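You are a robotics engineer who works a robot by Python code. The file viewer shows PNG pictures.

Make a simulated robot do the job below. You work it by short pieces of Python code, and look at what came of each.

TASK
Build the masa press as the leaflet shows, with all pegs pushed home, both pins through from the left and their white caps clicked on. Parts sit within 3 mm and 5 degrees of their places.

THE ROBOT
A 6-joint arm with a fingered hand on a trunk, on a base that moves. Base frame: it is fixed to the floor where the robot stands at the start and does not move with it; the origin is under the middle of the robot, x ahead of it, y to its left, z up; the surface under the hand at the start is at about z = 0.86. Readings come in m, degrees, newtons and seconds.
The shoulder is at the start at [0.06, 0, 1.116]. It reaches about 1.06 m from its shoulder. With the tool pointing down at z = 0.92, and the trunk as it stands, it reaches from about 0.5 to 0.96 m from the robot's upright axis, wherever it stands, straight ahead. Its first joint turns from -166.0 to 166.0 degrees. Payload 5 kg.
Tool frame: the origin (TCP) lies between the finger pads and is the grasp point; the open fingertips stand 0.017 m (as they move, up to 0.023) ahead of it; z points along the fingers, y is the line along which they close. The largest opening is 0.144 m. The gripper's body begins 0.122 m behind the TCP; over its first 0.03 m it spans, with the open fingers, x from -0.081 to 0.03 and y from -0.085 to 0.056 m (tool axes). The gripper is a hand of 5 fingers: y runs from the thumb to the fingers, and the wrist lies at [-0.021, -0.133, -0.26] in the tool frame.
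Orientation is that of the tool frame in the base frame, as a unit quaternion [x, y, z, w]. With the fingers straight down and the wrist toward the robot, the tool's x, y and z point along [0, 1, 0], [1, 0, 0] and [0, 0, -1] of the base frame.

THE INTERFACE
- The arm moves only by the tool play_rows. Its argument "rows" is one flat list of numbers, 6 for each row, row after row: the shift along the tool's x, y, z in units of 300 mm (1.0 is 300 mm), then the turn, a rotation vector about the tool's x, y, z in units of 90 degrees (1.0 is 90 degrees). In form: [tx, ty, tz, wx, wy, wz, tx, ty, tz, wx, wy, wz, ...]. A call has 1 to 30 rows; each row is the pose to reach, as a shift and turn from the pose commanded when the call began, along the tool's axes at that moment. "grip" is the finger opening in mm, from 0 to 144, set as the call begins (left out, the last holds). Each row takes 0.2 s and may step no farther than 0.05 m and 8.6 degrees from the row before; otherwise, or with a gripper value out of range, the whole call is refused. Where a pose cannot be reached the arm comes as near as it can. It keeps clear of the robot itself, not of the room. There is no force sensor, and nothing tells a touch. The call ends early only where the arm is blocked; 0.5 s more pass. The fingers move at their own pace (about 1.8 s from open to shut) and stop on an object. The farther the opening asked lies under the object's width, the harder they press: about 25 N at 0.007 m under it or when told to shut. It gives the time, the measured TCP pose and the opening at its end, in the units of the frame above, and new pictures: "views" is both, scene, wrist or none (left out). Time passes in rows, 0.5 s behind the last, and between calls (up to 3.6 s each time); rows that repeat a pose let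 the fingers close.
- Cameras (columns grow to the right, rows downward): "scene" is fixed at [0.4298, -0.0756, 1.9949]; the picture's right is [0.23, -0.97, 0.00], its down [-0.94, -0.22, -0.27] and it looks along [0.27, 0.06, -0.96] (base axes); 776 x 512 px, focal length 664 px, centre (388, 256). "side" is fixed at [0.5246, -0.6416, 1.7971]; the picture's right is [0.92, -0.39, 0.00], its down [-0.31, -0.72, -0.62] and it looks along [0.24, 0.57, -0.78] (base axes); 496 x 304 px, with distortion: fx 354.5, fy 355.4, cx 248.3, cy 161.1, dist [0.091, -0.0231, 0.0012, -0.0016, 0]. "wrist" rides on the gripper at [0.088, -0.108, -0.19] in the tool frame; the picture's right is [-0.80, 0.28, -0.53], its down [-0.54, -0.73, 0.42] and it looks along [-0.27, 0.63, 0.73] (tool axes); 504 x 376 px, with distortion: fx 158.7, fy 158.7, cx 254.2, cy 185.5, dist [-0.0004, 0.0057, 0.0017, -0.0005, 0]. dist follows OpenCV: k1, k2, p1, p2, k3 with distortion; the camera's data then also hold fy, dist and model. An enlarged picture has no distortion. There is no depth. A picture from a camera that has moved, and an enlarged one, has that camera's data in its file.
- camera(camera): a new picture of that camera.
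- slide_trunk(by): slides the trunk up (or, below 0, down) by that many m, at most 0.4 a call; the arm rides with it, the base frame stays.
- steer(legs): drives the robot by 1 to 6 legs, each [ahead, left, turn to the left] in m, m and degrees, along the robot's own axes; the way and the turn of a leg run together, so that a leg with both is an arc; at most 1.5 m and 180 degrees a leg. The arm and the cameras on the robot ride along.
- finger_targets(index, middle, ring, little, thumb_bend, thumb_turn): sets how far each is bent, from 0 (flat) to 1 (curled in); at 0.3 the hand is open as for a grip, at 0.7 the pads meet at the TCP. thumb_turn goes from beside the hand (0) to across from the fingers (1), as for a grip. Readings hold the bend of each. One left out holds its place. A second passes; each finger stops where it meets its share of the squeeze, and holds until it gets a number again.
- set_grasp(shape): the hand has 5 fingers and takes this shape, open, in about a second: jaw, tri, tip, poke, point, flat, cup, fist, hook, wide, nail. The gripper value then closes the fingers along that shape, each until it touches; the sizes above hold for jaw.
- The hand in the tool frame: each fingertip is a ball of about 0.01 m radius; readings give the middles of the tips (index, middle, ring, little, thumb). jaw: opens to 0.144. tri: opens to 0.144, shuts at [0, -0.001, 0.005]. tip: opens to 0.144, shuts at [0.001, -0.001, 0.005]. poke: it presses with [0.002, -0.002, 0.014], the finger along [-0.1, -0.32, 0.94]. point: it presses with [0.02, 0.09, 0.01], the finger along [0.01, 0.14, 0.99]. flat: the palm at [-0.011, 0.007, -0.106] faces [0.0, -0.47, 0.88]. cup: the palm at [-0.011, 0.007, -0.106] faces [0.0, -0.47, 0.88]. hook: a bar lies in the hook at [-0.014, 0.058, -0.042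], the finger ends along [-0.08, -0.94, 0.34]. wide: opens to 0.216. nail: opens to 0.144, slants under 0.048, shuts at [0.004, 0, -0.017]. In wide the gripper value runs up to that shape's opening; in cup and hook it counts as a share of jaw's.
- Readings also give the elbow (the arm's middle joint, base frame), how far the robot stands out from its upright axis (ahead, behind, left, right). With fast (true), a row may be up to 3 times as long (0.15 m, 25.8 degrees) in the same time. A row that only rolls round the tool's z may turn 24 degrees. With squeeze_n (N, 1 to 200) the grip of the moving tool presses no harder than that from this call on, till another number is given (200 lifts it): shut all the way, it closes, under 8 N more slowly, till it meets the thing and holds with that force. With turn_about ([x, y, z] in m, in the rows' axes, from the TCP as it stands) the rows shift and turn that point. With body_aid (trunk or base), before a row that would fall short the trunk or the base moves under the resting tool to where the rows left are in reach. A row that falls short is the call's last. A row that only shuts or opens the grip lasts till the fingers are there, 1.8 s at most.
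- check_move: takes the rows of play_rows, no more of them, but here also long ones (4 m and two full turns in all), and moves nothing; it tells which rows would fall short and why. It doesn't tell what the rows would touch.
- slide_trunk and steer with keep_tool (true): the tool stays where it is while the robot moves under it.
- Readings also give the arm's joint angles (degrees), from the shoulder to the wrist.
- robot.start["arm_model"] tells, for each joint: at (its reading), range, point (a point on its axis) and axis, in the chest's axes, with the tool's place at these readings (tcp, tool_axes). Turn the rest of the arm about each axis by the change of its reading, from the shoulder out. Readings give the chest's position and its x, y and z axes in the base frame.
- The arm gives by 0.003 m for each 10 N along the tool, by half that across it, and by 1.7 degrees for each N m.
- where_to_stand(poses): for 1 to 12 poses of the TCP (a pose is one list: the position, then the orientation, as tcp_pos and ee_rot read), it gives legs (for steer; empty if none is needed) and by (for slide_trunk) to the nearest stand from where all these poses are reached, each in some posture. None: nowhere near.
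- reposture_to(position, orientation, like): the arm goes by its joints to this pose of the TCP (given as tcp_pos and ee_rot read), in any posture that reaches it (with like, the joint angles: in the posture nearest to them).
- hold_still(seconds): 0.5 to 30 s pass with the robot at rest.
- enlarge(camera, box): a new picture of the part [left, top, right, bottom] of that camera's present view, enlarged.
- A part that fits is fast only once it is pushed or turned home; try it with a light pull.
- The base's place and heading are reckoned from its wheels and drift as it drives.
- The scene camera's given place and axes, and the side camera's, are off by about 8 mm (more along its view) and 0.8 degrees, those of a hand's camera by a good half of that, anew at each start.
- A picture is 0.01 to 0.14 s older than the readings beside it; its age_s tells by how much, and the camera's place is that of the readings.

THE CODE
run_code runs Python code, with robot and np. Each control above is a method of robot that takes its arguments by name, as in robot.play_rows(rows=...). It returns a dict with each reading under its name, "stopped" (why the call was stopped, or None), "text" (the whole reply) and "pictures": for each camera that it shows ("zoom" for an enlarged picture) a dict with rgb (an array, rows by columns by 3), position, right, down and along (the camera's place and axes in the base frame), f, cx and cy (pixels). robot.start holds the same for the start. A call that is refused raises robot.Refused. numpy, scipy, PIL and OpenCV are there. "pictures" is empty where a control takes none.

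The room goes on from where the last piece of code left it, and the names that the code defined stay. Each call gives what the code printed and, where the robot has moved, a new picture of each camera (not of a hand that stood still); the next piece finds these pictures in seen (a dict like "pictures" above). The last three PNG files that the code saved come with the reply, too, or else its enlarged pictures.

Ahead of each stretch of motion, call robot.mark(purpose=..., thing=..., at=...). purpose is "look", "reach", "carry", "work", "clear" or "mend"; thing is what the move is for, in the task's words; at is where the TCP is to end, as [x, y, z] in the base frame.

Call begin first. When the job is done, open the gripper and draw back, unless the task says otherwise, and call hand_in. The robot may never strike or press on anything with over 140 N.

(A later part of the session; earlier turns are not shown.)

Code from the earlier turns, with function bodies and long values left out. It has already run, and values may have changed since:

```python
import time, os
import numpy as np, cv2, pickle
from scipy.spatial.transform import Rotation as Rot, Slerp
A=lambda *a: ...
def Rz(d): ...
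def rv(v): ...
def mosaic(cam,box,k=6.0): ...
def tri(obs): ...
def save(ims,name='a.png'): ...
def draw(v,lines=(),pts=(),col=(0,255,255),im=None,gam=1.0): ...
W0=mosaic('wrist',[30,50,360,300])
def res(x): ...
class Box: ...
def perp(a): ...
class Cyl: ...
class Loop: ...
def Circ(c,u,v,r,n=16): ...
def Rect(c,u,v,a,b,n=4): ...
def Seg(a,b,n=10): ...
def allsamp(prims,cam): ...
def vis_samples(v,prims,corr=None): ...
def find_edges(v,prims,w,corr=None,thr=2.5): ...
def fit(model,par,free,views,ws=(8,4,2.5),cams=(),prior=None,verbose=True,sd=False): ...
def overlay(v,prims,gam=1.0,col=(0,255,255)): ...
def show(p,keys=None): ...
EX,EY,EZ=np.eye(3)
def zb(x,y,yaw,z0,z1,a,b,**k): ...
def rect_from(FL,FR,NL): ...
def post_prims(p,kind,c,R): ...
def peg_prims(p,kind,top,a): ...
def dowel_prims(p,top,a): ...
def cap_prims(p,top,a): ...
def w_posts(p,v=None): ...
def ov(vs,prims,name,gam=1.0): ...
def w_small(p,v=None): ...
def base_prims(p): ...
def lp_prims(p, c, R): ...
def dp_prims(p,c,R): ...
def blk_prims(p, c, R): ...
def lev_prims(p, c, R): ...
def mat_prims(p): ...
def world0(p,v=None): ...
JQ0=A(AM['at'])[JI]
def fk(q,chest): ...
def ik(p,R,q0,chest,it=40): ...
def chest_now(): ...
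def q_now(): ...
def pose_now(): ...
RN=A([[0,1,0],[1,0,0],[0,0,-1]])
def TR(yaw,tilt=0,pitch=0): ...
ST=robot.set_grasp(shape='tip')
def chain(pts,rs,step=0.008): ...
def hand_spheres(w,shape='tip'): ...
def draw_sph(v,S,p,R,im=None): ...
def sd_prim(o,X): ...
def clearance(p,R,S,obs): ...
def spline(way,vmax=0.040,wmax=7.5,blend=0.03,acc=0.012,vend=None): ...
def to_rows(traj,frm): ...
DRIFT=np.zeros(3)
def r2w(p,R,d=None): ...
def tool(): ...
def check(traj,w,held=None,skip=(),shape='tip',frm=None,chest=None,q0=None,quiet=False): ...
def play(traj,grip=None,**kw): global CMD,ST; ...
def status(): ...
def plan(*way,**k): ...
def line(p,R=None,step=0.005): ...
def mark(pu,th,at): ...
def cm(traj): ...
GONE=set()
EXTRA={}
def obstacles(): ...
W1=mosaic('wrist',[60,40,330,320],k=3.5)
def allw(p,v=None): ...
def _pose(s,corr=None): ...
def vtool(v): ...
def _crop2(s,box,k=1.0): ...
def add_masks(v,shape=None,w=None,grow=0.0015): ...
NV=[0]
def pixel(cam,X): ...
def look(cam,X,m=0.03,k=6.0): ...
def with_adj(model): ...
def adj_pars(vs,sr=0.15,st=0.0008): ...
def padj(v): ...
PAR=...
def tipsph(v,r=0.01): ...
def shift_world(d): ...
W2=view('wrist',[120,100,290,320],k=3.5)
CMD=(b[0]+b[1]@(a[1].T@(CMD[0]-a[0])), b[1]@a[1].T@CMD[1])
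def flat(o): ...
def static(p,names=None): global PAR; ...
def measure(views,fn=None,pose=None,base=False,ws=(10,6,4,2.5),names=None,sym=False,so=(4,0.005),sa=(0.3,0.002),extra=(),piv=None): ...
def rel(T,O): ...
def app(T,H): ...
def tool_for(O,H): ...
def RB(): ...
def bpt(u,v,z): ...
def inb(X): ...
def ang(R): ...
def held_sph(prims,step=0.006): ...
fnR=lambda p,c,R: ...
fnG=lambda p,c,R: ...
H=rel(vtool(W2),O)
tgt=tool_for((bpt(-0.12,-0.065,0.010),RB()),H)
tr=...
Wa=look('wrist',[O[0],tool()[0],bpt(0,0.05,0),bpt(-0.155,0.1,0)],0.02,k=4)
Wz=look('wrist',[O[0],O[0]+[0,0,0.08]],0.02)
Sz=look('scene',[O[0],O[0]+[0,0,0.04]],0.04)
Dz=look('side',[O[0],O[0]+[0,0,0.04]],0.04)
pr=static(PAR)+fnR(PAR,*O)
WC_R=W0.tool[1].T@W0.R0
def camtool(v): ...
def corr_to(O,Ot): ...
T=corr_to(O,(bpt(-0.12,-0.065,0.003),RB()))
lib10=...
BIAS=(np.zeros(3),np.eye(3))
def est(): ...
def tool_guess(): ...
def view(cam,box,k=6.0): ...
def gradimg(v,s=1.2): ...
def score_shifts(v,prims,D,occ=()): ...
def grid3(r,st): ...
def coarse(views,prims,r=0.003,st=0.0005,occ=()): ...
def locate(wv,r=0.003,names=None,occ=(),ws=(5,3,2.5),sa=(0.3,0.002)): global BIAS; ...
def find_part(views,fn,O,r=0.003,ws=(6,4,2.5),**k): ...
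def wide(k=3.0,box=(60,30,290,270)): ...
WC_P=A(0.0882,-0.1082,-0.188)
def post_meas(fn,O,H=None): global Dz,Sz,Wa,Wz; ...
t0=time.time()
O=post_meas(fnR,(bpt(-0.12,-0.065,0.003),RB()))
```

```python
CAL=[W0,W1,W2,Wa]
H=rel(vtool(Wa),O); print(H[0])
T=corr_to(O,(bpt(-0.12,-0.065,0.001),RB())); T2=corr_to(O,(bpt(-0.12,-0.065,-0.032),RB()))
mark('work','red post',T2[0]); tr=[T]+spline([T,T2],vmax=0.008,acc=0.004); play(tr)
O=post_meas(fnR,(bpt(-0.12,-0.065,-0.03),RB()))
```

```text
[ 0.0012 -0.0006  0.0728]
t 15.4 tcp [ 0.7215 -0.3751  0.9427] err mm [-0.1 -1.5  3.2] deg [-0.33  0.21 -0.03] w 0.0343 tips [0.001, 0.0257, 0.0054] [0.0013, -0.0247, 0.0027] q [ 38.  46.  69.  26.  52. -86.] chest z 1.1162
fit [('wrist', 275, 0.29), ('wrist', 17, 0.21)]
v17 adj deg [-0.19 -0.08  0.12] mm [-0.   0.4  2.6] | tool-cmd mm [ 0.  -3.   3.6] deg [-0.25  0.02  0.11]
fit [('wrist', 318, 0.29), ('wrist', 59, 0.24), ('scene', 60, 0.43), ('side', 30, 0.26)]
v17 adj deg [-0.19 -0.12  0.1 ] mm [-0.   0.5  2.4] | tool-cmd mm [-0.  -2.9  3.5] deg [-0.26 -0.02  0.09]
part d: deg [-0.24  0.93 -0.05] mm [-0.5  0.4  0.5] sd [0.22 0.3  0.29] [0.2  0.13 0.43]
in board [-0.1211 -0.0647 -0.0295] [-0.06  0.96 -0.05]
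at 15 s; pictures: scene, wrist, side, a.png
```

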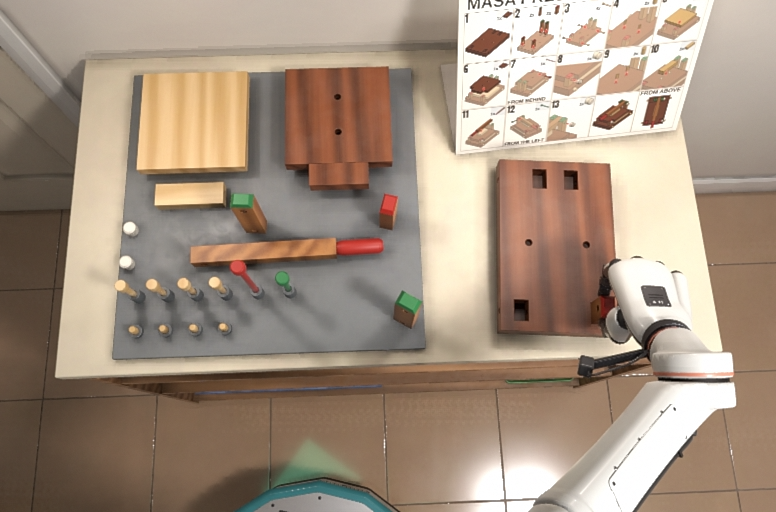

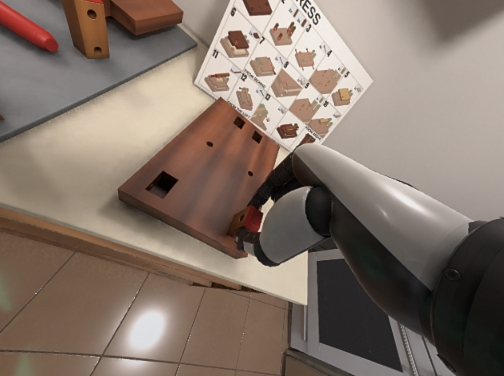

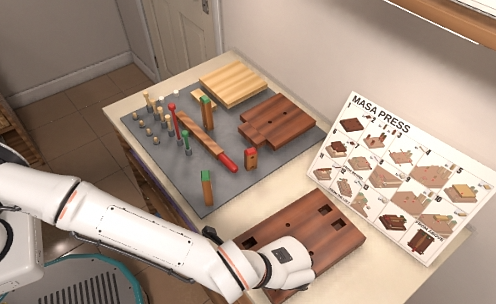

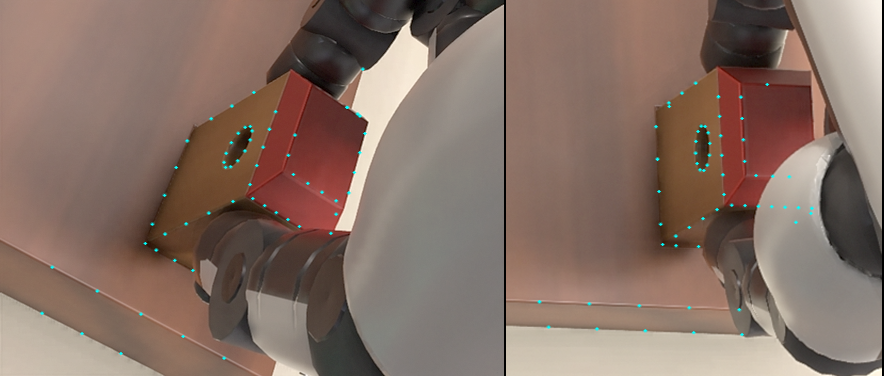

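```python
def in_board(name,fn,uvz,R=np.eye(3)): EXTRA[name]=lambda p,fn=fn,uvz=A(uvz),R=R: fn(p,A(p['b_x'],p['b_y'],p['b_top'])+Rz(p['b_yaw'])@uvz,Rz(p['b_yaw'])@R)
in_board('postRR',fnR,[-0.12,-0.065,-0.03])
mark('clear','red post',CMD[0]+[0,0,0.05]); play([CMD],grip=56)
Rg=TR(PAR['R1_yaw']); pg=A(PAR['R1_x'],PAR['R1_y'],PAR['mz']+PAR['R_H']-0.007)+A(0,0.001,0)
tr=plan((CMD[0]+[0,0,0.085],CMD[1]),(pg+[0,0,0.09],Rg),(pg,Rg),vmax=0.045,blend=0.04); r=check(tr,0.056)
assert not r[1] and min(d for d,i in r[2].values())>0.004
mark('reach','red post',pg); play(tr)
BIAS=(np.zeros(3),np.eye(3))
Wa=wide(); t=locate([Wa]); CAL.append(Wa)
print('post in tool',rel(t,(A(PAR['R1_x'],PAR['R1_y'],PAR['mz']),np.eye(3)))[0])
```

```text
t 16.9 tcp [ 0.7205 -0.3757  0.9394] err mm [-1.1 -2.1 -0.1] deg [-0.24  0.14  0.04] w 0.0544 tips [0.0011, 0.0381, 0.0063] [-0.0003, -0.039, 0.0052] q [ 38.  46.  69.  26.  52. -86.] chest z 1.1162
rows 16 | hand [('postRR', 10, 0), ('R1', 10, 15), ('base', 29, 0), ('lev', 35, 15)] | held [] | ik bad [] | q end [ 1. 37. 83. -6. 26. -7.] max dq [ 4.  4.  4.  6.  4. 10.] min|q5| 26.0
t 21.2 tcp [0.813  0.0073 0.943 ] err mm [ 0.2 -0.6 -0.2] deg [-0.16 -0.16 -0.03] w 0.0544 tips [0.0011, 0.0381, 0.0063] [-0.0003, -0.039, 0.0052] q [ 1. 37. 84. -6. 26. -7.] chest z 1.1156
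fit [('wrist', 370, 0.2)]
v21 adj deg [-0.03 -0.21 -0.11] mm [0.4 0.  0.2] | tool-cmd mm [0.4 0.  0.2] deg [-0.03 -0.21 -0.11]
post in tool [-0.001  -0.0007  0.0732]
at 21 s; pictures: scene, wrist, side, 180_zoom.png, 181_zoom.png, 182_zoom.png
```

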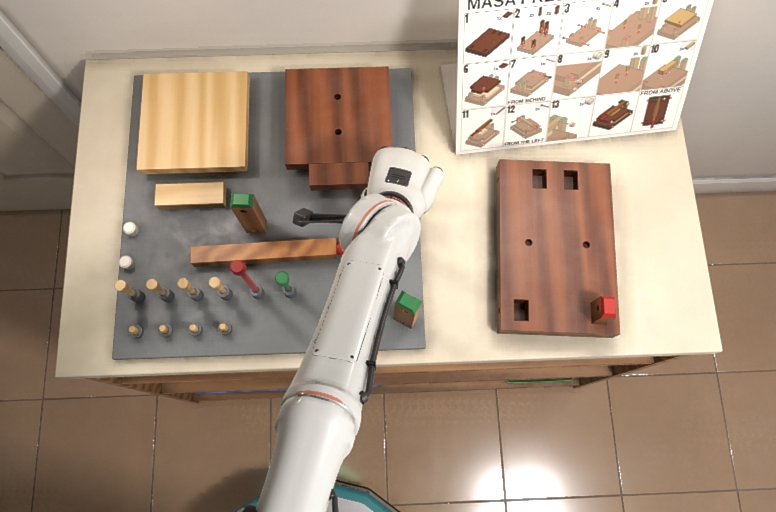

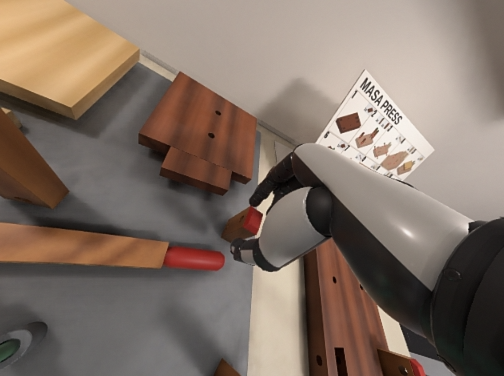

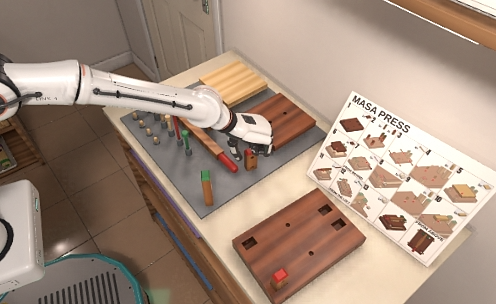

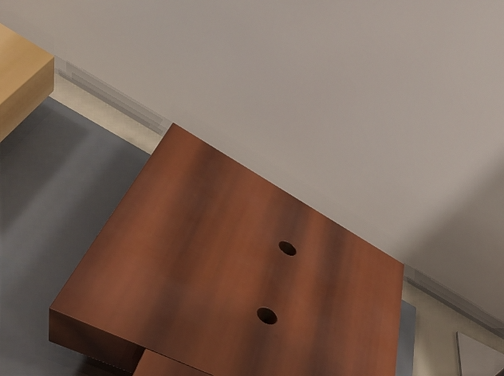

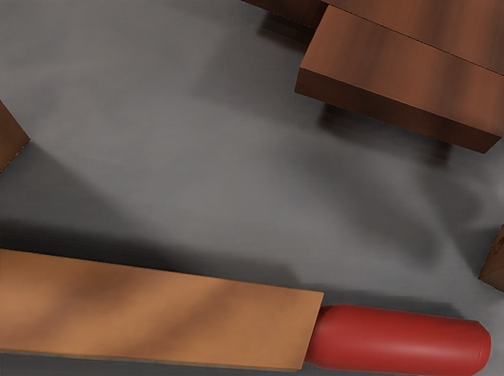

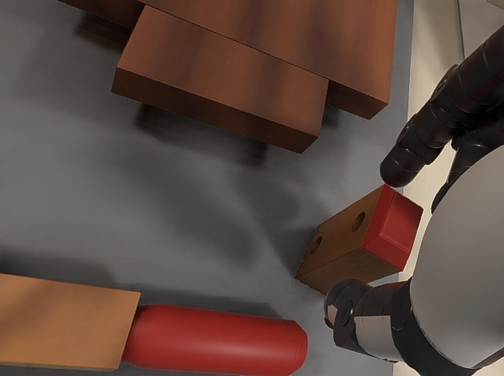

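```python
def tiny(): save(np.zeros((4,4,3),np.uint8),'z.png')
def safe(tr,w,held=None,m=0.004,mh=-1,**k):
    r=check(tr,w,held,**k)
    assert not r[1],'ik'
    assert min(d for d,i in r[2].values())>m,'hand'
    assert held is None or min(d for d,i in r[3].values())>mh,'held'
    return r
play([CMD],grip=26)
GONE.add('R1'); Wz=look('wrist',tool()[0]+[0,0,-0.03],0.04); Wz.adj=np.zeros(6)
O=find_part([Wz,look('side',tool()[0]+[0,0,-0.04],0.04)],fnR,(A(PAR['R1_x'],PAR['R1_y'],PAR['mz']),Rz(PAR['R1_yaw'])),sa=(0.05,0.0003))
H=rel(vtool(Wz),O); print(H[0],ang(RN.T@H[1]))
tgt=tool_for((bpt(-0.12,0.065,0.006)+[0,0.002,-0.0005],RB()),H)
tr=plan((CMD[0]+[0,0,0.075],CMD[1]),(tgt[0]+[0,0,0.04],tgt[1]),tgt,vmax=0.045)
safe(tr,0.036,held_sph(fnR(PAR,*H)),mh=0.001)
mark('carry','red post',tgt[0]); play(tr)
O=post_meas(fnR,app(est(),H),H); CAL.append(Wa)
```

```text
t 22.5 tcp [0.8128 0.0075 0.9425] err mm [ 0.  -0.4 -0.7] deg [-0.08 -0.08 -0.28] w 0.032 tips [0.0008, 0.0247, 0.0044] [0.0004, -0.0257, 0.0039] q [ 1. 37. 84. -6. 26. -7.] chest z 1.1155
fit [('wrist', 79, 0.26), ('side', 178, 0.22)]
v22 adj deg [ 0.02 -0.   -0.  ] mm [-0.   0.1  0. ] | tool-cmd mm [0.4 0.2 0.2] deg [-0.01 -0.21 -0.12]
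part d: deg [1.52 0.63 0.08] mm [-0.1  1.4 -0.4] sd [0.11 0.1  0.25] [0.12 0.22 0.31]
[ 0.0012 -0.0003  0.0726] [1.52 0.86 0.19]
rows 12 | hand [] | held [('mat', 4, 0), ('base', 6, 11), ('table', 14, 0), ('lev', 24, 0)] | ik bad [] | q end [ 30.  29.  91.  30.  42. -80.] max dq [ 5.  3.  3.  7.  4. 11.] min|q5| 26.0
t 26.0 tcp [ 0.6967 -0.2466  0.9789] err mm [-0.2  0.6  1.1] deg [ 0.05  0.11 -0.19] w 0.0304 tips [0.0004, 0.0241, 0.0058] [-0.0005, -0.0257, 0.0035] q [ 30.  28.  91.  30.  42. -80.] chest z 1.1149
fit [('wrist', 580, 0.27), ('wrist', 39, 0.33)]
v24 adj deg [0.09 0.32 0.07] mm [-0.6 -1.9  0.5] | tool-cmd mm [-0.2 -1.8  0.7] deg [ 0.06  0.11 -0.04]
fit [('wrist', 653, 0.27), ('wrist', 112, 0.44), ('scene', 105, 0.54), ('side', 84, 0.18)]
v24 adj deg [0.09 0.32 0.06] mm [-0.6 -1.9  0.6] | tool-cmd mm [-0.2 -1.8  0.7] deg [ 0.06  0.11 -0.05]
part d: deg [-0.24 -0.75 -0.32] mm [-0.7  0.2  0.1] sd [0.07 0.1  0.2 ] [0.13 0.07 0.2 ]
in board [-0.1206  0.0652  0.0069] [-0.3  -0.6  -0.37]
at 26 s; pictures: scene, wrist, side, a.png
```

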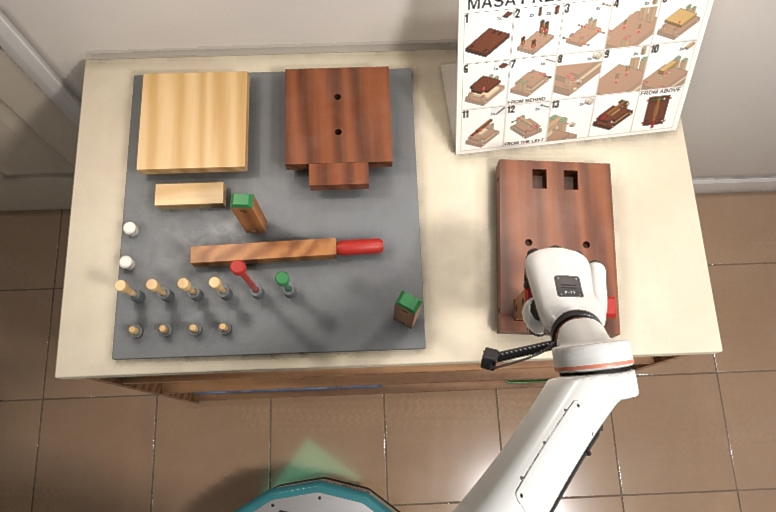

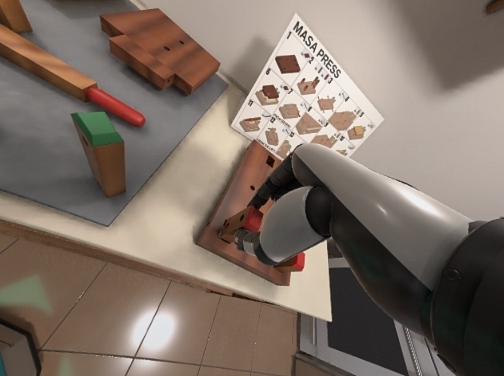

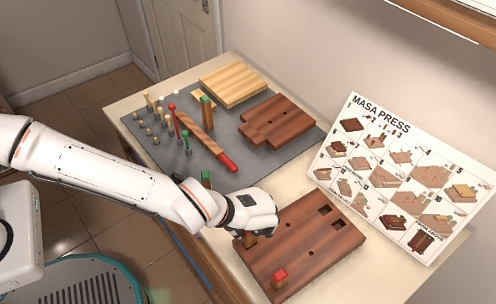

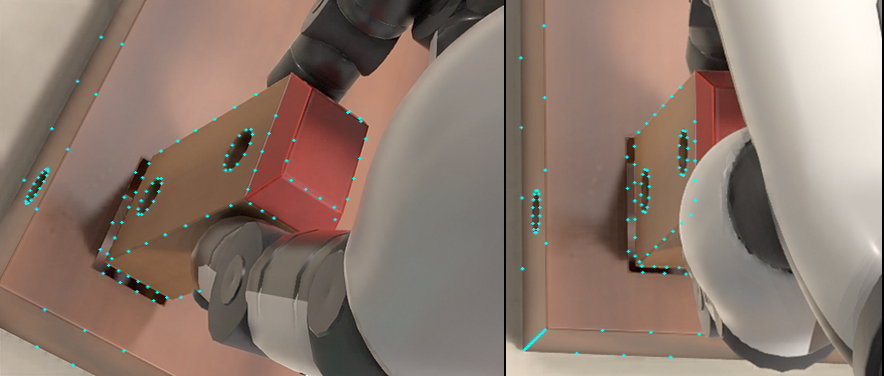

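```python
def post_in(O,u,v,name):
    T=corr_to(O,(bpt(u,v,0.002),RB())); T2=corr_to(O,(bpt(u,v,-0.032),RB()))
    mark('work',name,T2[0]); play([T]+spline([T,T2],vmax=0.008,acc=0.004))
post_in(O,-0.12,0.065,'red post')
O=post_meas(fnR,(bpt(-0.12,0.065,-0.03),RB()))
# stands for the coming work
def stand_chest(tu,tv,z,hd=0.): c=Rz(15)@A(tu,tv,0); return (c+[0,0,z],Rz(hd))
by=PAR['b_yaw']; P_=lambda n,z:A(PAR[n+'_x'],PAR[n+'_y'],z)
poses={'G1':(P_('G1',0.99),TR(-79)),'G2':(P_('G2',0.99),TR(73.5)),'G2b':(P_('G2',0.99),TR(-106.5)),'GinR':(bpt(.12,-.028,.1),TR(by)),
'pickL1':(P_('p1',0.955),TR(-45,-45)),'pickL2':(P_('p2',0.955),TR(-45,-45)),'pickR3':(P_('p3',0.955),TR(45,55)),'pickR4':(P_('p4',0.955),TR(45,55)),
'pegLf':(bpt(.12,.11,-.016),TR(by,45)),'pegLn':(bpt(-.12,.11,-.016),TR(by,45)),'pegRf':(bpt(.12,-.19,-.016),TR(by,-35)),'pegRn':(bpt(-.12,-.19,-.016),TR(by,-35)),'d1':(P_('d1',0.895),TR(15)),'d4':(P_('d4',0.895),TR(15))}
for st in [(0.16,-0.27,1.115),(0.16,-0.27,1.0),(0.16,-0.33,1.0)]:
    ch=stand_chest(*st); print(st)
    for n,(p,R) in poses.items():
        q,e=ik(A(p),R,JQ0,ch,100); print('  ',n,np.round(q),'FAIL %.3f'%e if e>1e-3 else '')
```

```text
t 27.9 tcp [ 0.6977 -0.2466  0.942 ] err mm [-0.6  0.9  3. ] deg [0.21 0.07 0.02] w 0.0308 tips [-0.0002, 0.0245, 0.0036] [-0.0005, -0.0257, 0.0035] q [ 30.  32.  91.  33.  39. -83.] chest z 1.1151
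fit [('wrist', 482, 0.28), ('wrist', 49, 0.48)]
v28 adj deg [ 0.16 -0.1   0.06] mm [0.1 0.5 2.5] | tool-cmd mm [-0.1 -1.3  3.2] deg [0.22 0.01 0.02]
fit [('wrist', 522, 0.28), ('wrist', 89, 0.38), ('scene', 75, 0.5), ('side', 52, 0.39)]
v28 adj deg [ 0.16 -0.1   0.07] mm [0.1 0.5 2.5] | tool-cmd mm [-0.1 -1.3  3.2] deg [0.22 0.01 0.02]
part d: deg [0.17 1.41 0.17] mm [ 0.1 -0.  -0.4] sd [0.25 0.34 0.29] [0.21 0.1  0.39]
in board [-0.1215  0.066  -0.0294] [0.44 1.35 0.17]
(0.16, -0.27, 1.115)
   G1 [-54.  52.  50. -74. 130.  86.] 
   G2 [  -4.   -7.  135.   33.   57. -117.] 
   G2b [-38.  13. 112. -54. 105. 118.] 
   GinR [ 13.  23.  96.  20.  34. -54.] 
   pickL1 [-84.  37.  96. -87.  76. 164.] 
   pickL2 [-82.  31. 106. -89.  73. 169.] 
   pickR3 [-82.  37.  96. -96.  80.  38.] 
   pickR4 [-80.  32. 106. -98.  77.  43.] 
   pegLf [ -23.   35.  107. -105.   50.   60.] 
   pegLn [ -33.   12.  147. -115.   58.   81.] FAIL 0.014
   pegRf [ 35.  67.  46.  29.  83. -79.] 
   pegRn [  52.   44.   91.   30.   81. -105.] 
   d1 [-78.  32.  99. -65.  50.  87.] 
   d4 [-69.  16. 125. -74.  38.  98.] 
(0.16, -0.27, 1.0)
   G1 [ -54.   53.   32. -105.  164.   50.] FAIL 0.005
   G2 [  -4.  -15.  125.   19.   73. -106.] 
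   G2b [-38.   6. 103. -66. 127. 101.] 
   GinR [ 13.  18.  86.   8.  50. -48.] 
   pickL1 [-84.  27.  93. -85.  84. 149.] 
   pickL2 [-82.  21. 103. -85.  80. 152.] 
   pickR3 [-82.  27.  93. -93.  85.  24.] 
   pickR4 [-80.  21. 103. -94.  82.  28.] 
   pegLf [-23.  23. 106. -92.  51.  40.] 
   pegLn [-33. -10. 147. -95.  58.  51.] 
   pegRf [ 35.  60.  44.  24.  91. -74.] 
   pegRn [ 52.  33.  90.  23.  91. -99.] 
   d1 [-78.  23.  95. -59.  61.  71.] 
   d4 [-69.   4. 120. -59.  50.  72.] 
(0.16, -0.33, 1.0)
   G1 [ -61.   64.   15. -164.  164.  -38.] FAIL 0.441
   G2 [-14. -16. 126.  21.  66. -95.] 
   G2b [-44.  10.  98. -66. 132. 103.] 
   GinR [  7.  14.  92.   5.  46. -39.] 
   pickL1 [-86.  36.  79. -85.  89. 143.] 
   pickL2 [-85.  29.  91. -85.  84. 148.] 
   pickR3 [-84.  36.  80. -93.  90.  18.] 
   pickR4 [-82.  29.  91. -93.  86.  23.] 
   pegLf [-29.  25. 103. -90.  57.  39.] 
   pegLn [-43.  -6. 143. -92.  66.  51.] 
   pegRf [ 32.  49.  63.  30.  81. -75.] 
   pegRn [ 50.  26. 102.  27.  85. -99.] 
   d1 [-81.  31.  82. -59.  67.  68.] 
   d4 [-74.  11. 111. -59.  54.  73.]
at 28 s; pictures: scene, wrist, side, a.png
```

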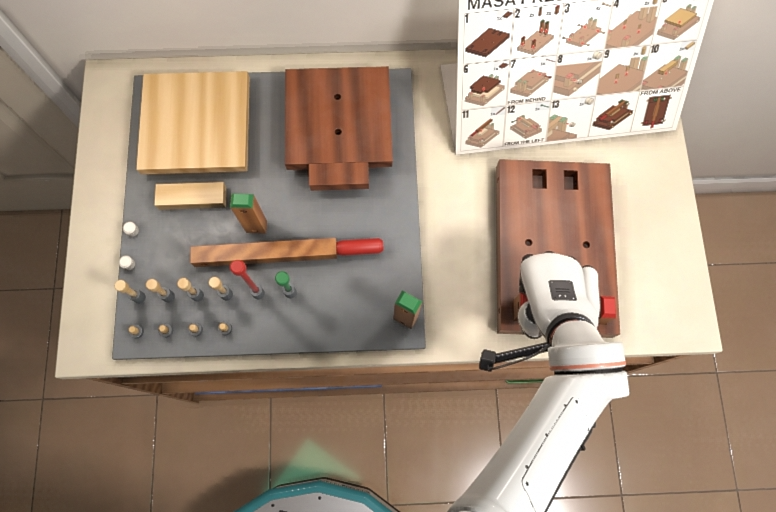

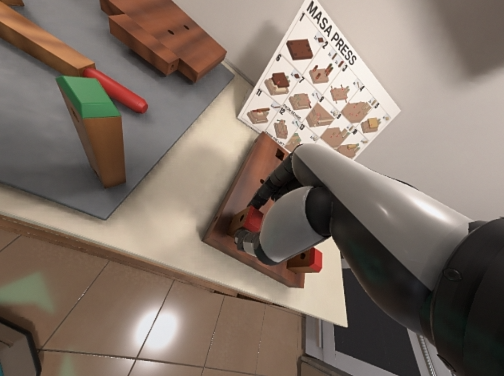

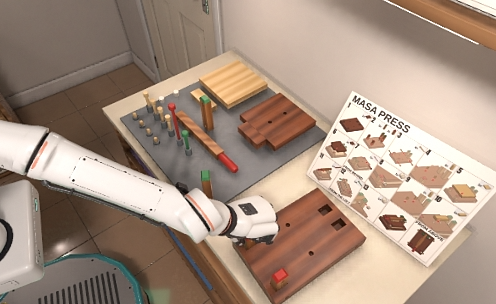

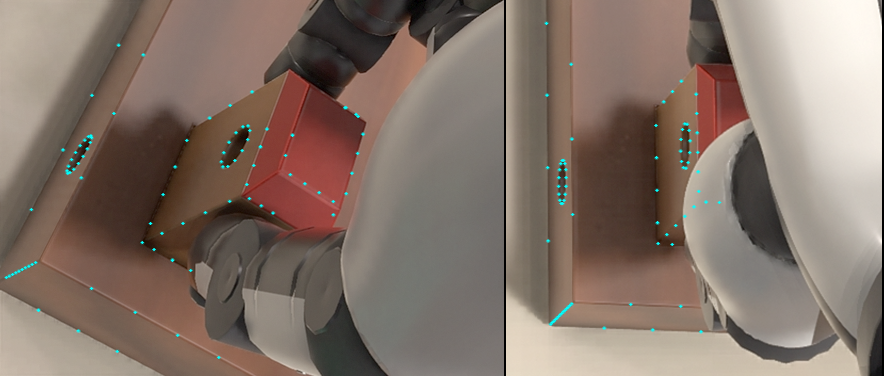

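```python
in_board('postRL',fnR,[-0.12,0.065,-0.03])
mark('clear','red post',CMD[0]+[0,0,0.05]); play([CMD],grip=56)
Rg=TR(PAR['G1_yaw']-180); pg=A(PAR['G1_x'],PAR['G1_y'],PAR['mz']+PAR['G_H']-0.007)+A(0.0005,0,0)
tr=plan((CMD[0]+[0.01,0,0.12],CMD[1]),([0.76,0.02,1.12],TR(-35)),(pg+[0,0,0.09],Rg),(pg,Rg),vmax=0.048,blend=0.05); safe(tr,0.056); cm(tr)
mark('reach','green post',pg); play(tr)
BIAS=(np.zeros(3),np.eye(3))
Wa=wide(); t=locate([Wa]); CAL.append(Wa)
print('post in tool',rel(t,(A(PAR['G1_x'],PAR['G1_y'],PAR['mz']),np.eye(3)))[0]); tiny()
```

```text
t 29.6 tcp [ 0.6971 -0.2469  0.9384] err mm [-1.2  0.6 -0.6] deg [ 0.28  0.16 -0.06] w 0.0573 tips [-0.0001, 0.0377, 0.0054] [-0.0006, -0.0394, 0.0039] q [ 30.  32.  92.  33.  39. -83.] chest z 1.115
rows 20 | hand [('postRL', 8, 1), ('G1', 10, 19), ('base', 28, 0), ('rpin', 35, 19)] | held [] | ik bad [] | q end [-29.  59.  38. -74. 117.  70.] max dq [ 6.  9. 14. 14. 14. 22.] min|q5| 39.0
every row is in reach
fingertips at the last pose, as now bent (base frame): [[0.754, 0.195, 0.99], [0.733, 0.235, 1.062], [0.71, 0.235, 1.076], [0.694, 0.235, 1.083], [0.739, 0.272, 0.991]]
t 34.7 tcp [0.7474 0.2329 0.9946] err mm [ 0.6  0.1 -0.4] deg [-0.13  0.1   0.18] w 0.0573 tips [-0.0001, 0.0377, 0.0054] [-0.0006, -0.0394, 0.0039] q [-29.  58.  39. -74. 116.  70.] chest z 1.1163
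fit [('wrist', 548, 0.28)]
v32 adj deg [-0.27  0.05  0.18] mm [0.8 0.8 0.5] | tool-cmd mm [0.8 0.8 0.5] deg [-0.27  0.05  0.18]
post in tool [-0.0012 -0.      0.1253]
at 35 s; pictures: scene, wrist, side
```

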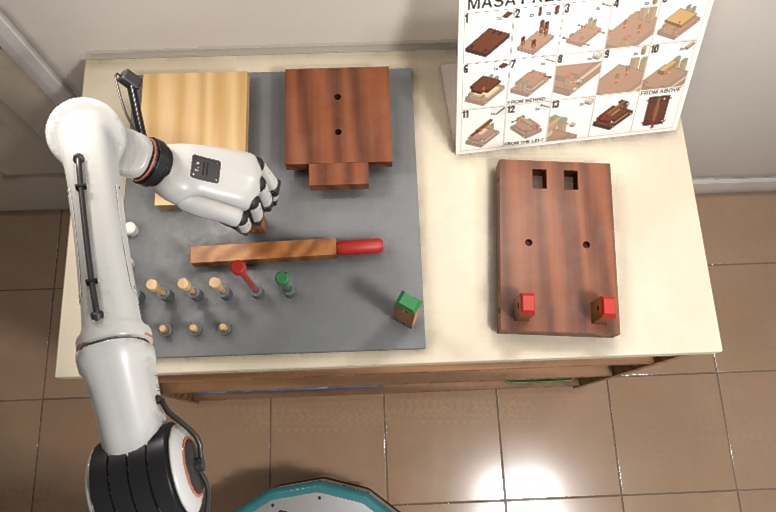

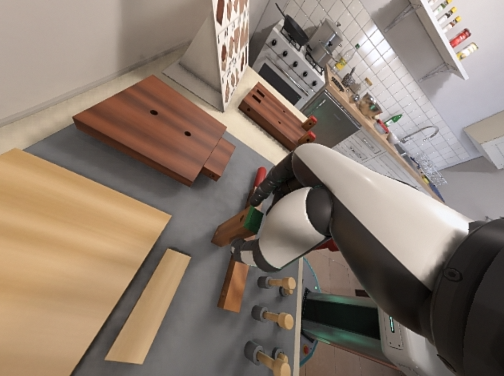

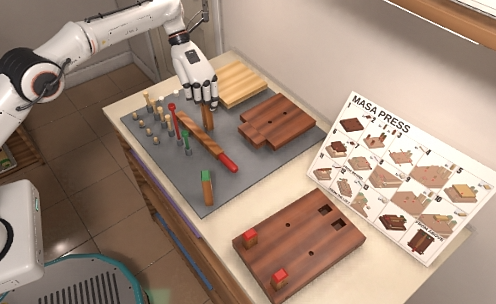

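```python
play([CMD],grip=26)
GONE.add('G1'); Wz=look('wrist',tool()[0]+[0,0,-0.05],0.05)
O=find_part([Wz,look('side',tool()[0]+[0,0,-0.07],0.06)],fnG,(A(PAR['G1_x'],PAR['G1_y'],PAR['mz']),Rz(PAR['G1_yaw']-180)),sa=(0.05,0.0003))
H=rel(vtool(Wz),O); print(H[0],ang(RN.T@H[1]))
dest=Rz(15)@A(0.13,-0.30,0); tgt=tool_for((bpt(0.12,0.028,0.08),RB()),H)
tr=plan((CMD[0]+[0,0,0.09],CMD[1]),(tgt[0]-dest,tgt[1]),vmax=0.045,blend=0.04)
safe(tr,0.036,held_sph(fnG(PAR,*H)),mh=0.001)
check([(tgt[0]-dest*(1-f),tgt[1]) for f in np.linspace(0,1,10)],0.036,held_sph(fnG(PAR,*H)),frm=tr[-1])
mark('carry','green post',tgt[0]); play(tr)
def drive(d,turn=0.):
    """d: the way in the world frame"""
    global ST,CMD,BIAS
    c0=r2w(*chest_now()); h0=np.arctan2(c0[1][1,0],c0[1][0,0]); l=rv(-EZ*h0)@A(d[0],d[1],0); x0=A(ST['robot x, y, heading'])
    ST=robot.steer(legs=[[float(l[0]),float(l[1]),turn]]); print(ST['stopped'],ST['robot x, y, heading'],x0)
    c1=r2w(*chest_now()); h1=np.arctan2(c1[1][1,0],c1[1][0,0]); M=rv(EZ*(h1-h0))
    CMD=(M@(CMD[0]-c0[0])+A(c1[0][0],c1[0][1],c0[0][2]),M@CMD[1]); print('chest',c0[0],c1[0],np.degrees([h0,h1])); status()
drive(dest); tiny()
```

```text
t 36.0 tcp [0.7474 0.2331 0.9944] err mm [ 0.6  0.3 -0.6] deg [-0.13  0.1   0.18] w 0.0349 tips [0.0004, 0.0246, 0.0043] [0.0003, -0.0249, 0.0033] q [-29.  58.  39. -74. 117.  70.] chest z 1.1162
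coarse [0.  0.5 1.5]
fit [('wrist', 87, 0.28), ('side', 429, 0.25)]
v33 adj deg [0.01 0.01 0.01] mm [-0.1 -0.1  0.1] | tool-cmd mm [0.7 0.7 0.6] deg [-0.26  0.06  0.18]
part d: deg [ 0.11 -0.61 -0.08] mm [ 0.9 -0.3 -0.5] sd [0.09 0.06 0.27] [0.11 0.22 0.23]
[-0.0002 -0.0001  0.1244] [ 0.72  0.24 -0.27]
rows 18 | hand [('rpin', 35, 0)] | held [('mat', 4, 0), ('table', 14, 0), ('lev', 24, 0)] | ik bad [] | q end [  3.  17.  89.   2.  44. -34.] max dq [ 3.  7. 12. 10. 13. 15.] min|q5| 42.0
rows 10 | hand [] | held [] | ik bad [(7, np.float64(0.02)), (8, np.float64(0.05)), (9, np.float64(0.072))] | q end [ 21.  68.   8.  -5.  81. -54.] max dq [ 32.  41.  50.  76.  73. 104.] min|q5| 44.0
t 40.5 tcp [0.7358 0.0154 1.1052] err mm [-0.7 -1.4  1.1] deg [-0.13  0.13  0.02] w 0.0349 tips [0.0004, 0.0246, 0.0043] [0.0003, -0.0249, 0.0033] q [  3.  17.  89.   1.  44. -33.] chest z 1.1156
None [0.1988, -0.261, -0.1] [-0.0067 -0.0027  0.2   ]
chest [ 0.0008 -0.0008  1.1156] [ 0.1999 -0.2579  1.115 ] [-0.     -0.1719]
t 42.9 tcp [ 0.9339 -0.2441  1.1025] err mm [-1.8 -1.6 -1.6] deg [-0.14  0.29 -0.06] w 0.0348 tips [0.0004, 0.0246, 0.0043] [-0.0009, -0.0248, 0.0028] q [  3.  17.  89.   1.  44. -33.] chest z 1.115
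at 43 s; pictures: scene, wrist, side
```

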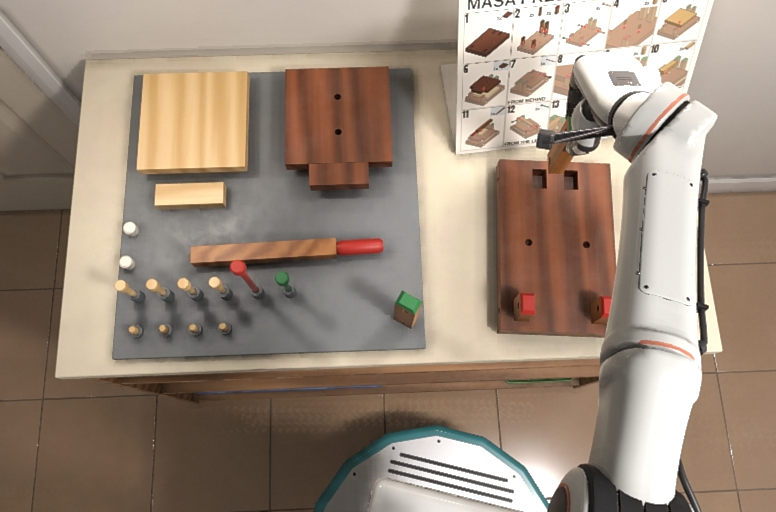

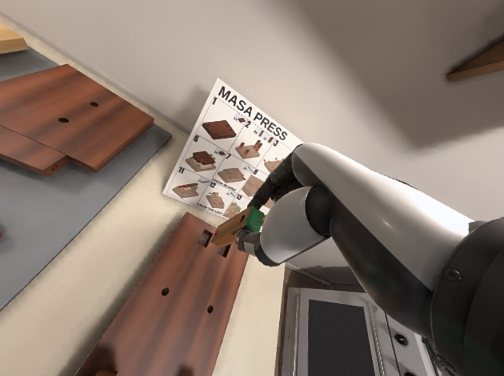

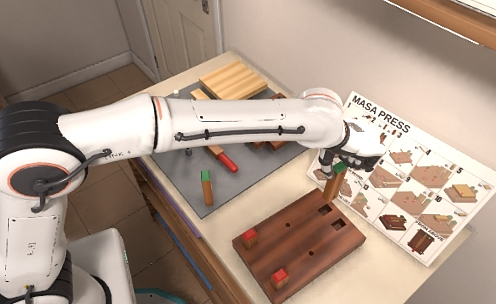

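```python
def resync(box=(20,30,290,340),r=0.010,names=None):
    """after a drive: take the drift out of the readings and of the commanded pose"""
    global DRIFT,CMD,BIAS,Wa
    BIAS=(np.zeros(3),np.eye(3)); Wa=view('wrist',list(box),3.0); pr=static(PAR,names); best=None
    a=np.arange(-r,r+1e-9,0.001); D=np.stack(np.meshgrid(a,a,[-0.001,0.001]),-1).reshape(-1,3)
    for yaw in np.arange(-1.2,1.21,0.3):
        Wa.adj=A(0,0,np.radians(yaw),0,0,0); s=score_shifts(Wa,pr,D)
        if best is None or s.max()>best[0]: best=(s.max(),yaw,D[s.argmax()])
    print('best',best); Wa.adj=np.r_[0,0,np.radians(best[1]),-best[2]]
    measure([Wa],names=names,ws=(5,3,2.5),sa=(1.0,0.01)); t=vtool(Wa)
    dy=Rot.from_matrix(t[1]@CMD[1].T).as_rotvec()[2]; M=rv(EZ*dy); old=CMD
    CMD=(A(t[0][0],t[0][1],CMD[0][2]),M@CMD[1]); BIAS=(t[0]-CMD[0],t[1]@CMD[1].T)
    DRIFT=A(DRIFT[0]+dy,0,0); d=t[0]-tool()[0]; DRIFT[1:]=d[:2]; print('drift',np.degrees(DRIFT[0]),DRIFT[1:]*1000); return t
t=resync()
Wz=look('wrist',[app(t,H)[0],t[0]],0.02); Sz=look('scene',[app(t,H)[0],t[0]],0.03); Dz=look('side',[app(t,H)[0],t[0]],0.03)
O=find_part([Wz,Sz,Dz],fnG,app(t,H),piv=t[0],sa=(0.03,0.0002)); print(inb(O[0]),ang(RB().T@O[1])); H=rel(vtool(Wz),O)
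T=corr_to(O,(bpt(0.12,0.028,0.005),RB())); tr=plan((T[0]+[0,0,0.03],T[1]),T,vmax=0.03); safe(tr,0.036,held_sph(fnG(PAR,*H)),mh=0.001)
play(tr); O=post_meas(fnG,app(est(),H),H)
```

```text
best (np.float64(311.2211336349324), np.float64(2.220446049250313e-16), array([ 0.002,  0.004, -0.001]))
fit [('wrist', 350, 0.19)]
v35 adj deg [-0.11  0.1  -0.03] mm [-2.3 -3.2  1. ] | tool-cmd mm [-2.3 -3.2  1. ] deg [-0.11  0.1  -0.03]
drift -0.025277049108909645 [-0.3959 -1.5063]
fit [('wrist', 109, 0.31), ('scene', 64, 0.4), ('side', 90, 0.17)]
v36 adj deg [ 0.01  0.   -0.  ] mm [0.1 0.  0.1] | tool-cmd mm [0.1 0.  1. ] deg [-0.1  0.1 -0. ]
part d: deg [-0.23 -0.05  1.6 ] mm [ 0.1  0.1 -0.4] sd [0.04 0.05 0.2 ] [0.12 0.07 0.15]
[0.1124 0.0219 0.0811] [-0.32  0.11  1.4 ]
rows 5 | hand [] | held [('base', 4, 4)] | ik bad [] | q end [  2.  21.  94.   6.  33. -31.] max dq [0. 1. 2. 1. 3. 1.] min|q5| 33.0
t 44.4 tcp [ 0.9391 -0.2416  1.0272] err mm [-0.5 -2.7 -0.8] deg [-0.38  0.26  0.13] w 0.0348 tips [0.0004, 0.0246, 0.0043] [-0.0009, -0.0248, 0.0028] q [  2.  21.  95.   5.  33. -30.] chest z 1.1151
fit [('wrist', 181, 0.24), ('wrist', 21, 0.34)]
v39 adj deg [-0.26  0.23  0.11] mm [-0.9 -1.3 -1.2] | tool-cmd mm [-0.9 -1.3 -0.2] deg [-0.37  0.33  0.11]
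fit [('wrist', 259, 0.29), ('wrist', 101, 0.46), ('scene', 83, 0.34), ('side', 121, 0.26)]
v39 adj deg [-0.15  0.37  0.17] mm [-0.4 -1.6 -1.6] | tool-cmd mm [-0.4 -1.6 -0.6] deg [-0.26  0.47  0.17]
part d: deg [-0.04  0.06  0.41] mm [ 0.1 -0.1 -0.1] sd [0.05 0.08 0.19] [0.14 0.08 0.19]
in board [0.1182 0.0263 0.0042] [-0.25  0.34  0.52]
at 44 s; pictures: scene, wrist, side, a.png
```

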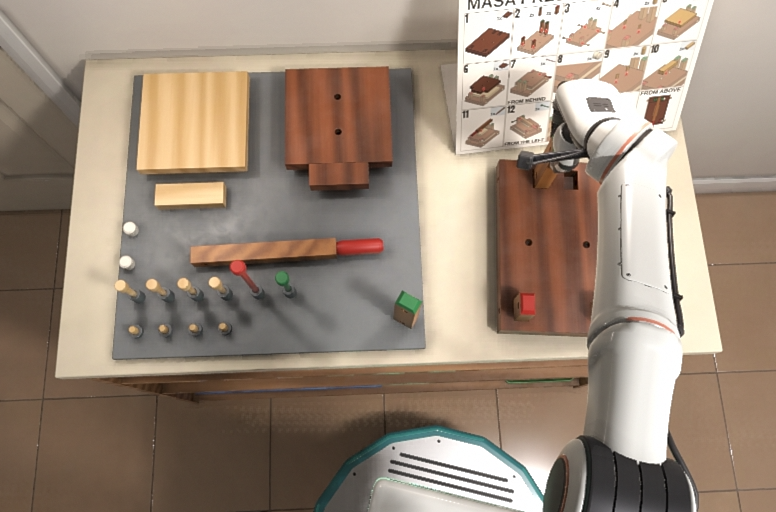

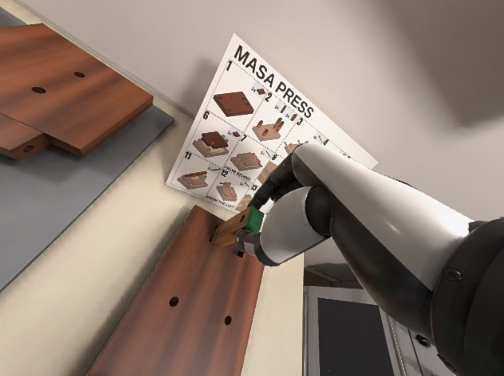

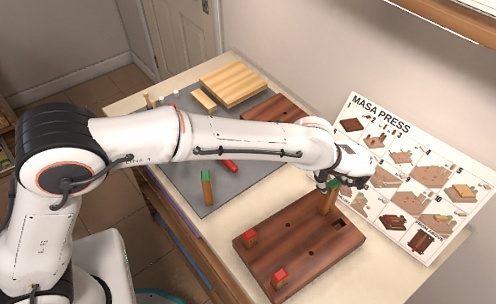

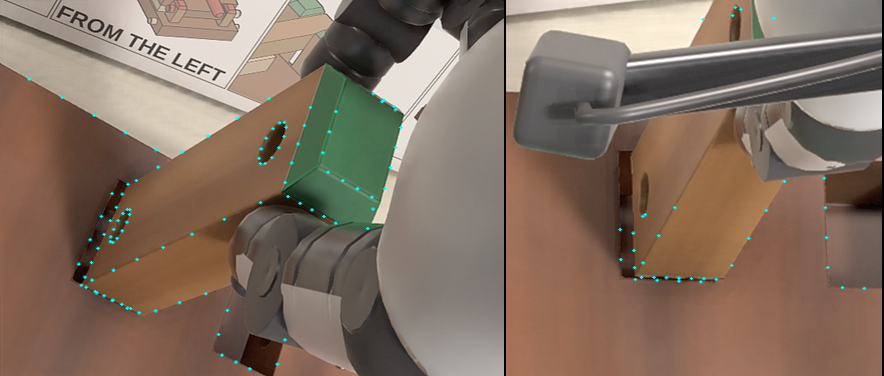

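```python
def post_finish(O,fn,u,v,name):
    for i in range(3):
        e=inb(O[0])-A(u,v,0)
        if np.abs(e[:2]).max()<0.00075: break
        T=corr_to(O,(bpt(u,v,0.0025),RB())); play([T]); O=post_meas(fn,(bpt(u,v,0.0025),RB()))
    else: raise RuntimeError('not centred')
    post_in(O,u,v,name); return post_meas(fn,(bpt(u,v,-0.03),RB()))
O=post_finish(O,fnG,0.12,0.028,'green post')
```

```text
t 44.9 tcp [ 0.9395 -0.2389  1.0251] err mm [-1.  -1.3 -1.3] deg [-0.17  0.1   0.08] w 0.0348 tips [0.0004, 0.0246, 0.0043] [-0.0009, -0.0248, 0.0028] q [  2.  21.  95.   6.  32. -30.] chest z 1.115
fit [('wrist', 174, 0.21), ('wrist', 20, 0.26)]
v43 adj deg [ 0.21 -0.1  -0.04] mm [ 0.2  0.7 -0.1] | tool-cmd mm [-0.7 -0.6 -0.3] deg [-0.16  0.23  0.07]
fit [('wrist', 254, 0.25), ('wrist', 101, 0.42), ('scene', 83, 0.4), ('side', 120, 0.27)]
v43 adj deg [0.34 0.04 0.02] mm [ 0.8  0.3 -0.5] | tool-cmd mm [-0.1 -1.  -0.7] deg [-0.03  0.36  0.14]
part d: deg [ 0.32 -0.01 -0.03] mm [ 0.  -0.5 -0.1] sd [0.05 0.08 0.18] [0.15 0.07 0.19]
in board [0.1208 0.0291 0.0019] [ 0.31 -0.07 -0.03]
t 45.5 tcp [ 0.938  -0.239   1.0264] err mm [-2.  -0.9 -0.5] deg [0.15 0.09 0.05] w 0.0348 tips [0.0004, 0.0246, 0.0043] [0.0003, -0.0246, 0.0025] q [  2.  21.  95.   6.  32. -30.] chest z 1.1151
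fit [('wrist', 179, 0.23), ('wrist', 21, 0.25)]
v47 adj deg [0.35 0.04 0.02] mm [-0.   0.2  0.6] | tool-cmd mm [-0.7 -0.4  0.3] deg [0.19 0.27 0.09]
coarse [0.  1.5 0.5]
fit [('wrist', 257, 0.24), ('wrist', 101, 0.39), ('scene', 83, 0.43), ('side', 119, 0.28)]
v47 adj deg [0.4  0.08 0.05] mm [0.2 0.  0.3] | tool-cmd mm [-0.4 -0.5  0.1] deg [0.24 0.31 0.12]
part d: deg [ 0.45  0.02 -1.22] mm [-0.2 -0.5  0.1] sd [0.04 0.08 0.19] [0.15 0.07 0.18]
in board [0.1201 0.03   0.0031] [ 0.45 -0.07 -1.22]
t 46.1 tcp [ 0.9393 -0.2396  1.0257] err mm [-0.9 -0.6 -0.6] deg [ 0.18  0.15 -0.28] w 0.0348 tips [0.0004, 0.0246, 0.0043] [0.0003, -0.0246, 0.0025] q [  2.  21.  95.   7.  32. -32.] chest z 1.115
fit [('wrist', 175, 0.26), ('wrist', 21, 0.39)]
v51 adj deg [-0.05 -0.01 -0.19] mm [ 0.2 -0.2 -0.1] | tool-cmd mm [-0.5 -0.6  0.2] deg [ 0.14  0.26 -0.1 ]
fit [('wrist', 258, 0.24), ('wrist', 103, 0.4), ('scene', 81, 0.42), ('side', 121, 0.28)]
v51 adj deg [ 0.02  0.   -0.16] mm [ 0.4 -0.4 -0.5] | tool-cmd mm [-0.3 -0.7 -0.2] deg [ 0.2   0.27 -0.07]
part d: deg [-0.02 -0.11 -0.36] mm [-0.1 -0.2  0. ] sd [0.05 0.07 0.18] [0.15 0.07 0.18]
in board [0.1201 0.0278 0.0025] [-0.04 -0.1  -0.36]
Traceback (most recent call last):
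  File "code36", line 9, in <module>
    O=post_finish(O,fnG,0.12,0.028,'green post')
  File "code36", line 7, in post_finish
    else: raise RuntimeError('not centred')
          ^^^^^^^^^^^^^^^^^^^^^^^^^^^^^^^^^
RuntimeError: not centred
at 46 s; pictures: scene, wrist, side, a.png
```

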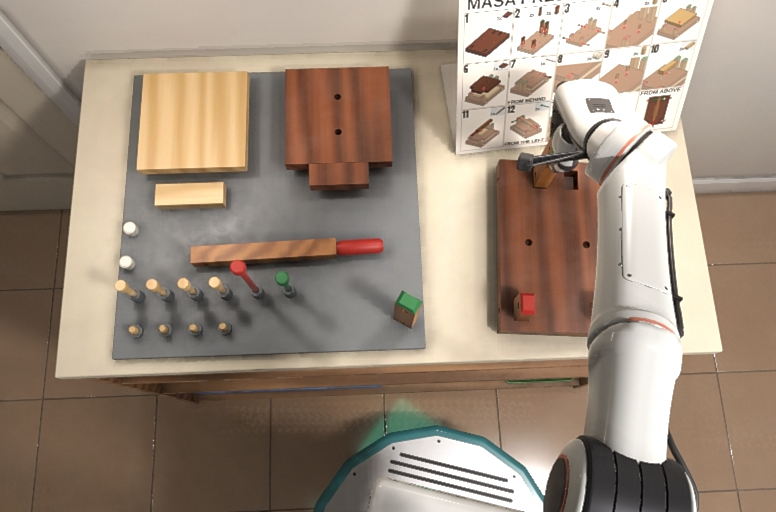

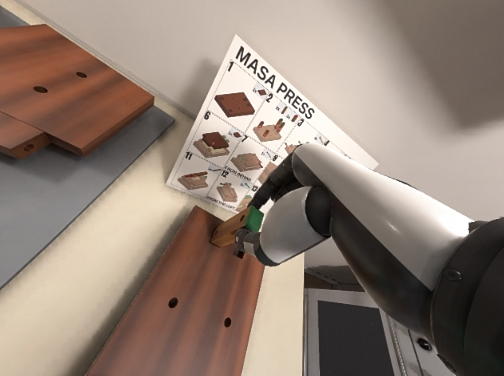

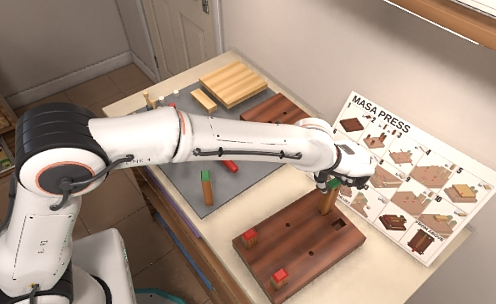

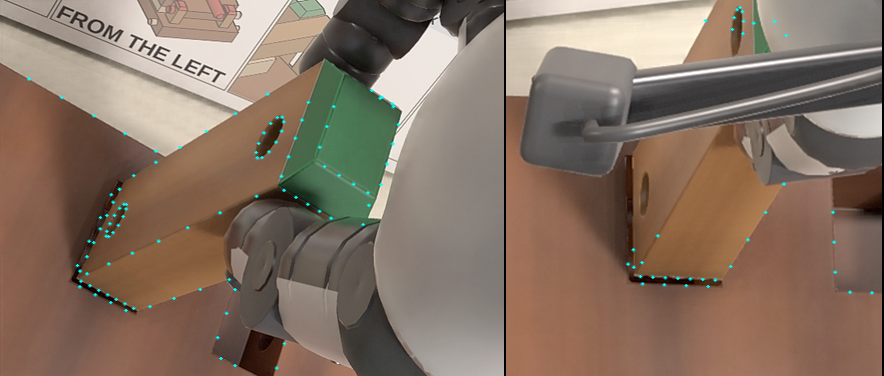

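```python
def corr_soft(O,Ot,dead=0.7):
    """as corr_to, but turns under 'dead' degrees are left out"""
    w=Rot.from_matrix(Ot[1]@O[1].T).as_rotvec(); w=np.where(np.abs(np.degrees(w))<dead,0,w); M=rv(w)
    return M@(CMD[0]-O[0])+Ot[0], M@CMD[1]
def post_in(O,u,v,name):
    T=corr_soft(O,(bpt(u,v,0.001),RB())); T2=(T[0]-[0,0,0.033],T[1])
    mark('work',name,T2[0]); play([T]+spline([T,T2],vmax=0.008,acc=0.004))
post_in(O,0.12,0.028,'green post'); O=post_meas(fnG,(bpt(0.12,0.028,-0.03),RB()))
```

```text
t 48.0 tcp [ 0.9422 -0.2396  0.9942] err mm [ 0.5 -2.6  4.1] deg [ 0.09  0.23 -0.12] w 0.0352 tips [0.0004, 0.0246, 0.0043] [0.0003, -0.0246, 0.0025] q [  2.  24.  96.   9.  28. -32.] chest z 1.1164
fit [('wrist', 171, 0.26), ('wrist', 25, 0.75)]
v55 adj deg [0.05 0.12 0.06] mm [0.5 1.1 0.1] | tool-cmd mm [ 0.9 -1.5  4.2] deg [ 0.14  0.34 -0.06]
coarse [2.  0.5 1. ]
fit [('wrist', 220, 0.28), ('wrist', 72, 0.48), ('scene', 69, 0.24), ('side', 96, 0.23)]
v55 adj deg [0.08 0.05 0.07] mm [ 0.4  1.1 -0.2] | tool-cmd mm [ 0.9 -1.5  3.9] deg [ 0.17  0.28 -0.05]
part d: deg [-0.37  1.15  0.24] mm [ 0.7  0.4 -0.4] sd [0.1  0.17 0.23] [0.14 0.06 0.21]
in board [ 0.1203  0.0281 -0.0294] [-0.14  1.2   0.24]
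at 48 s; pictures: scene, wrist, side, a.png
```

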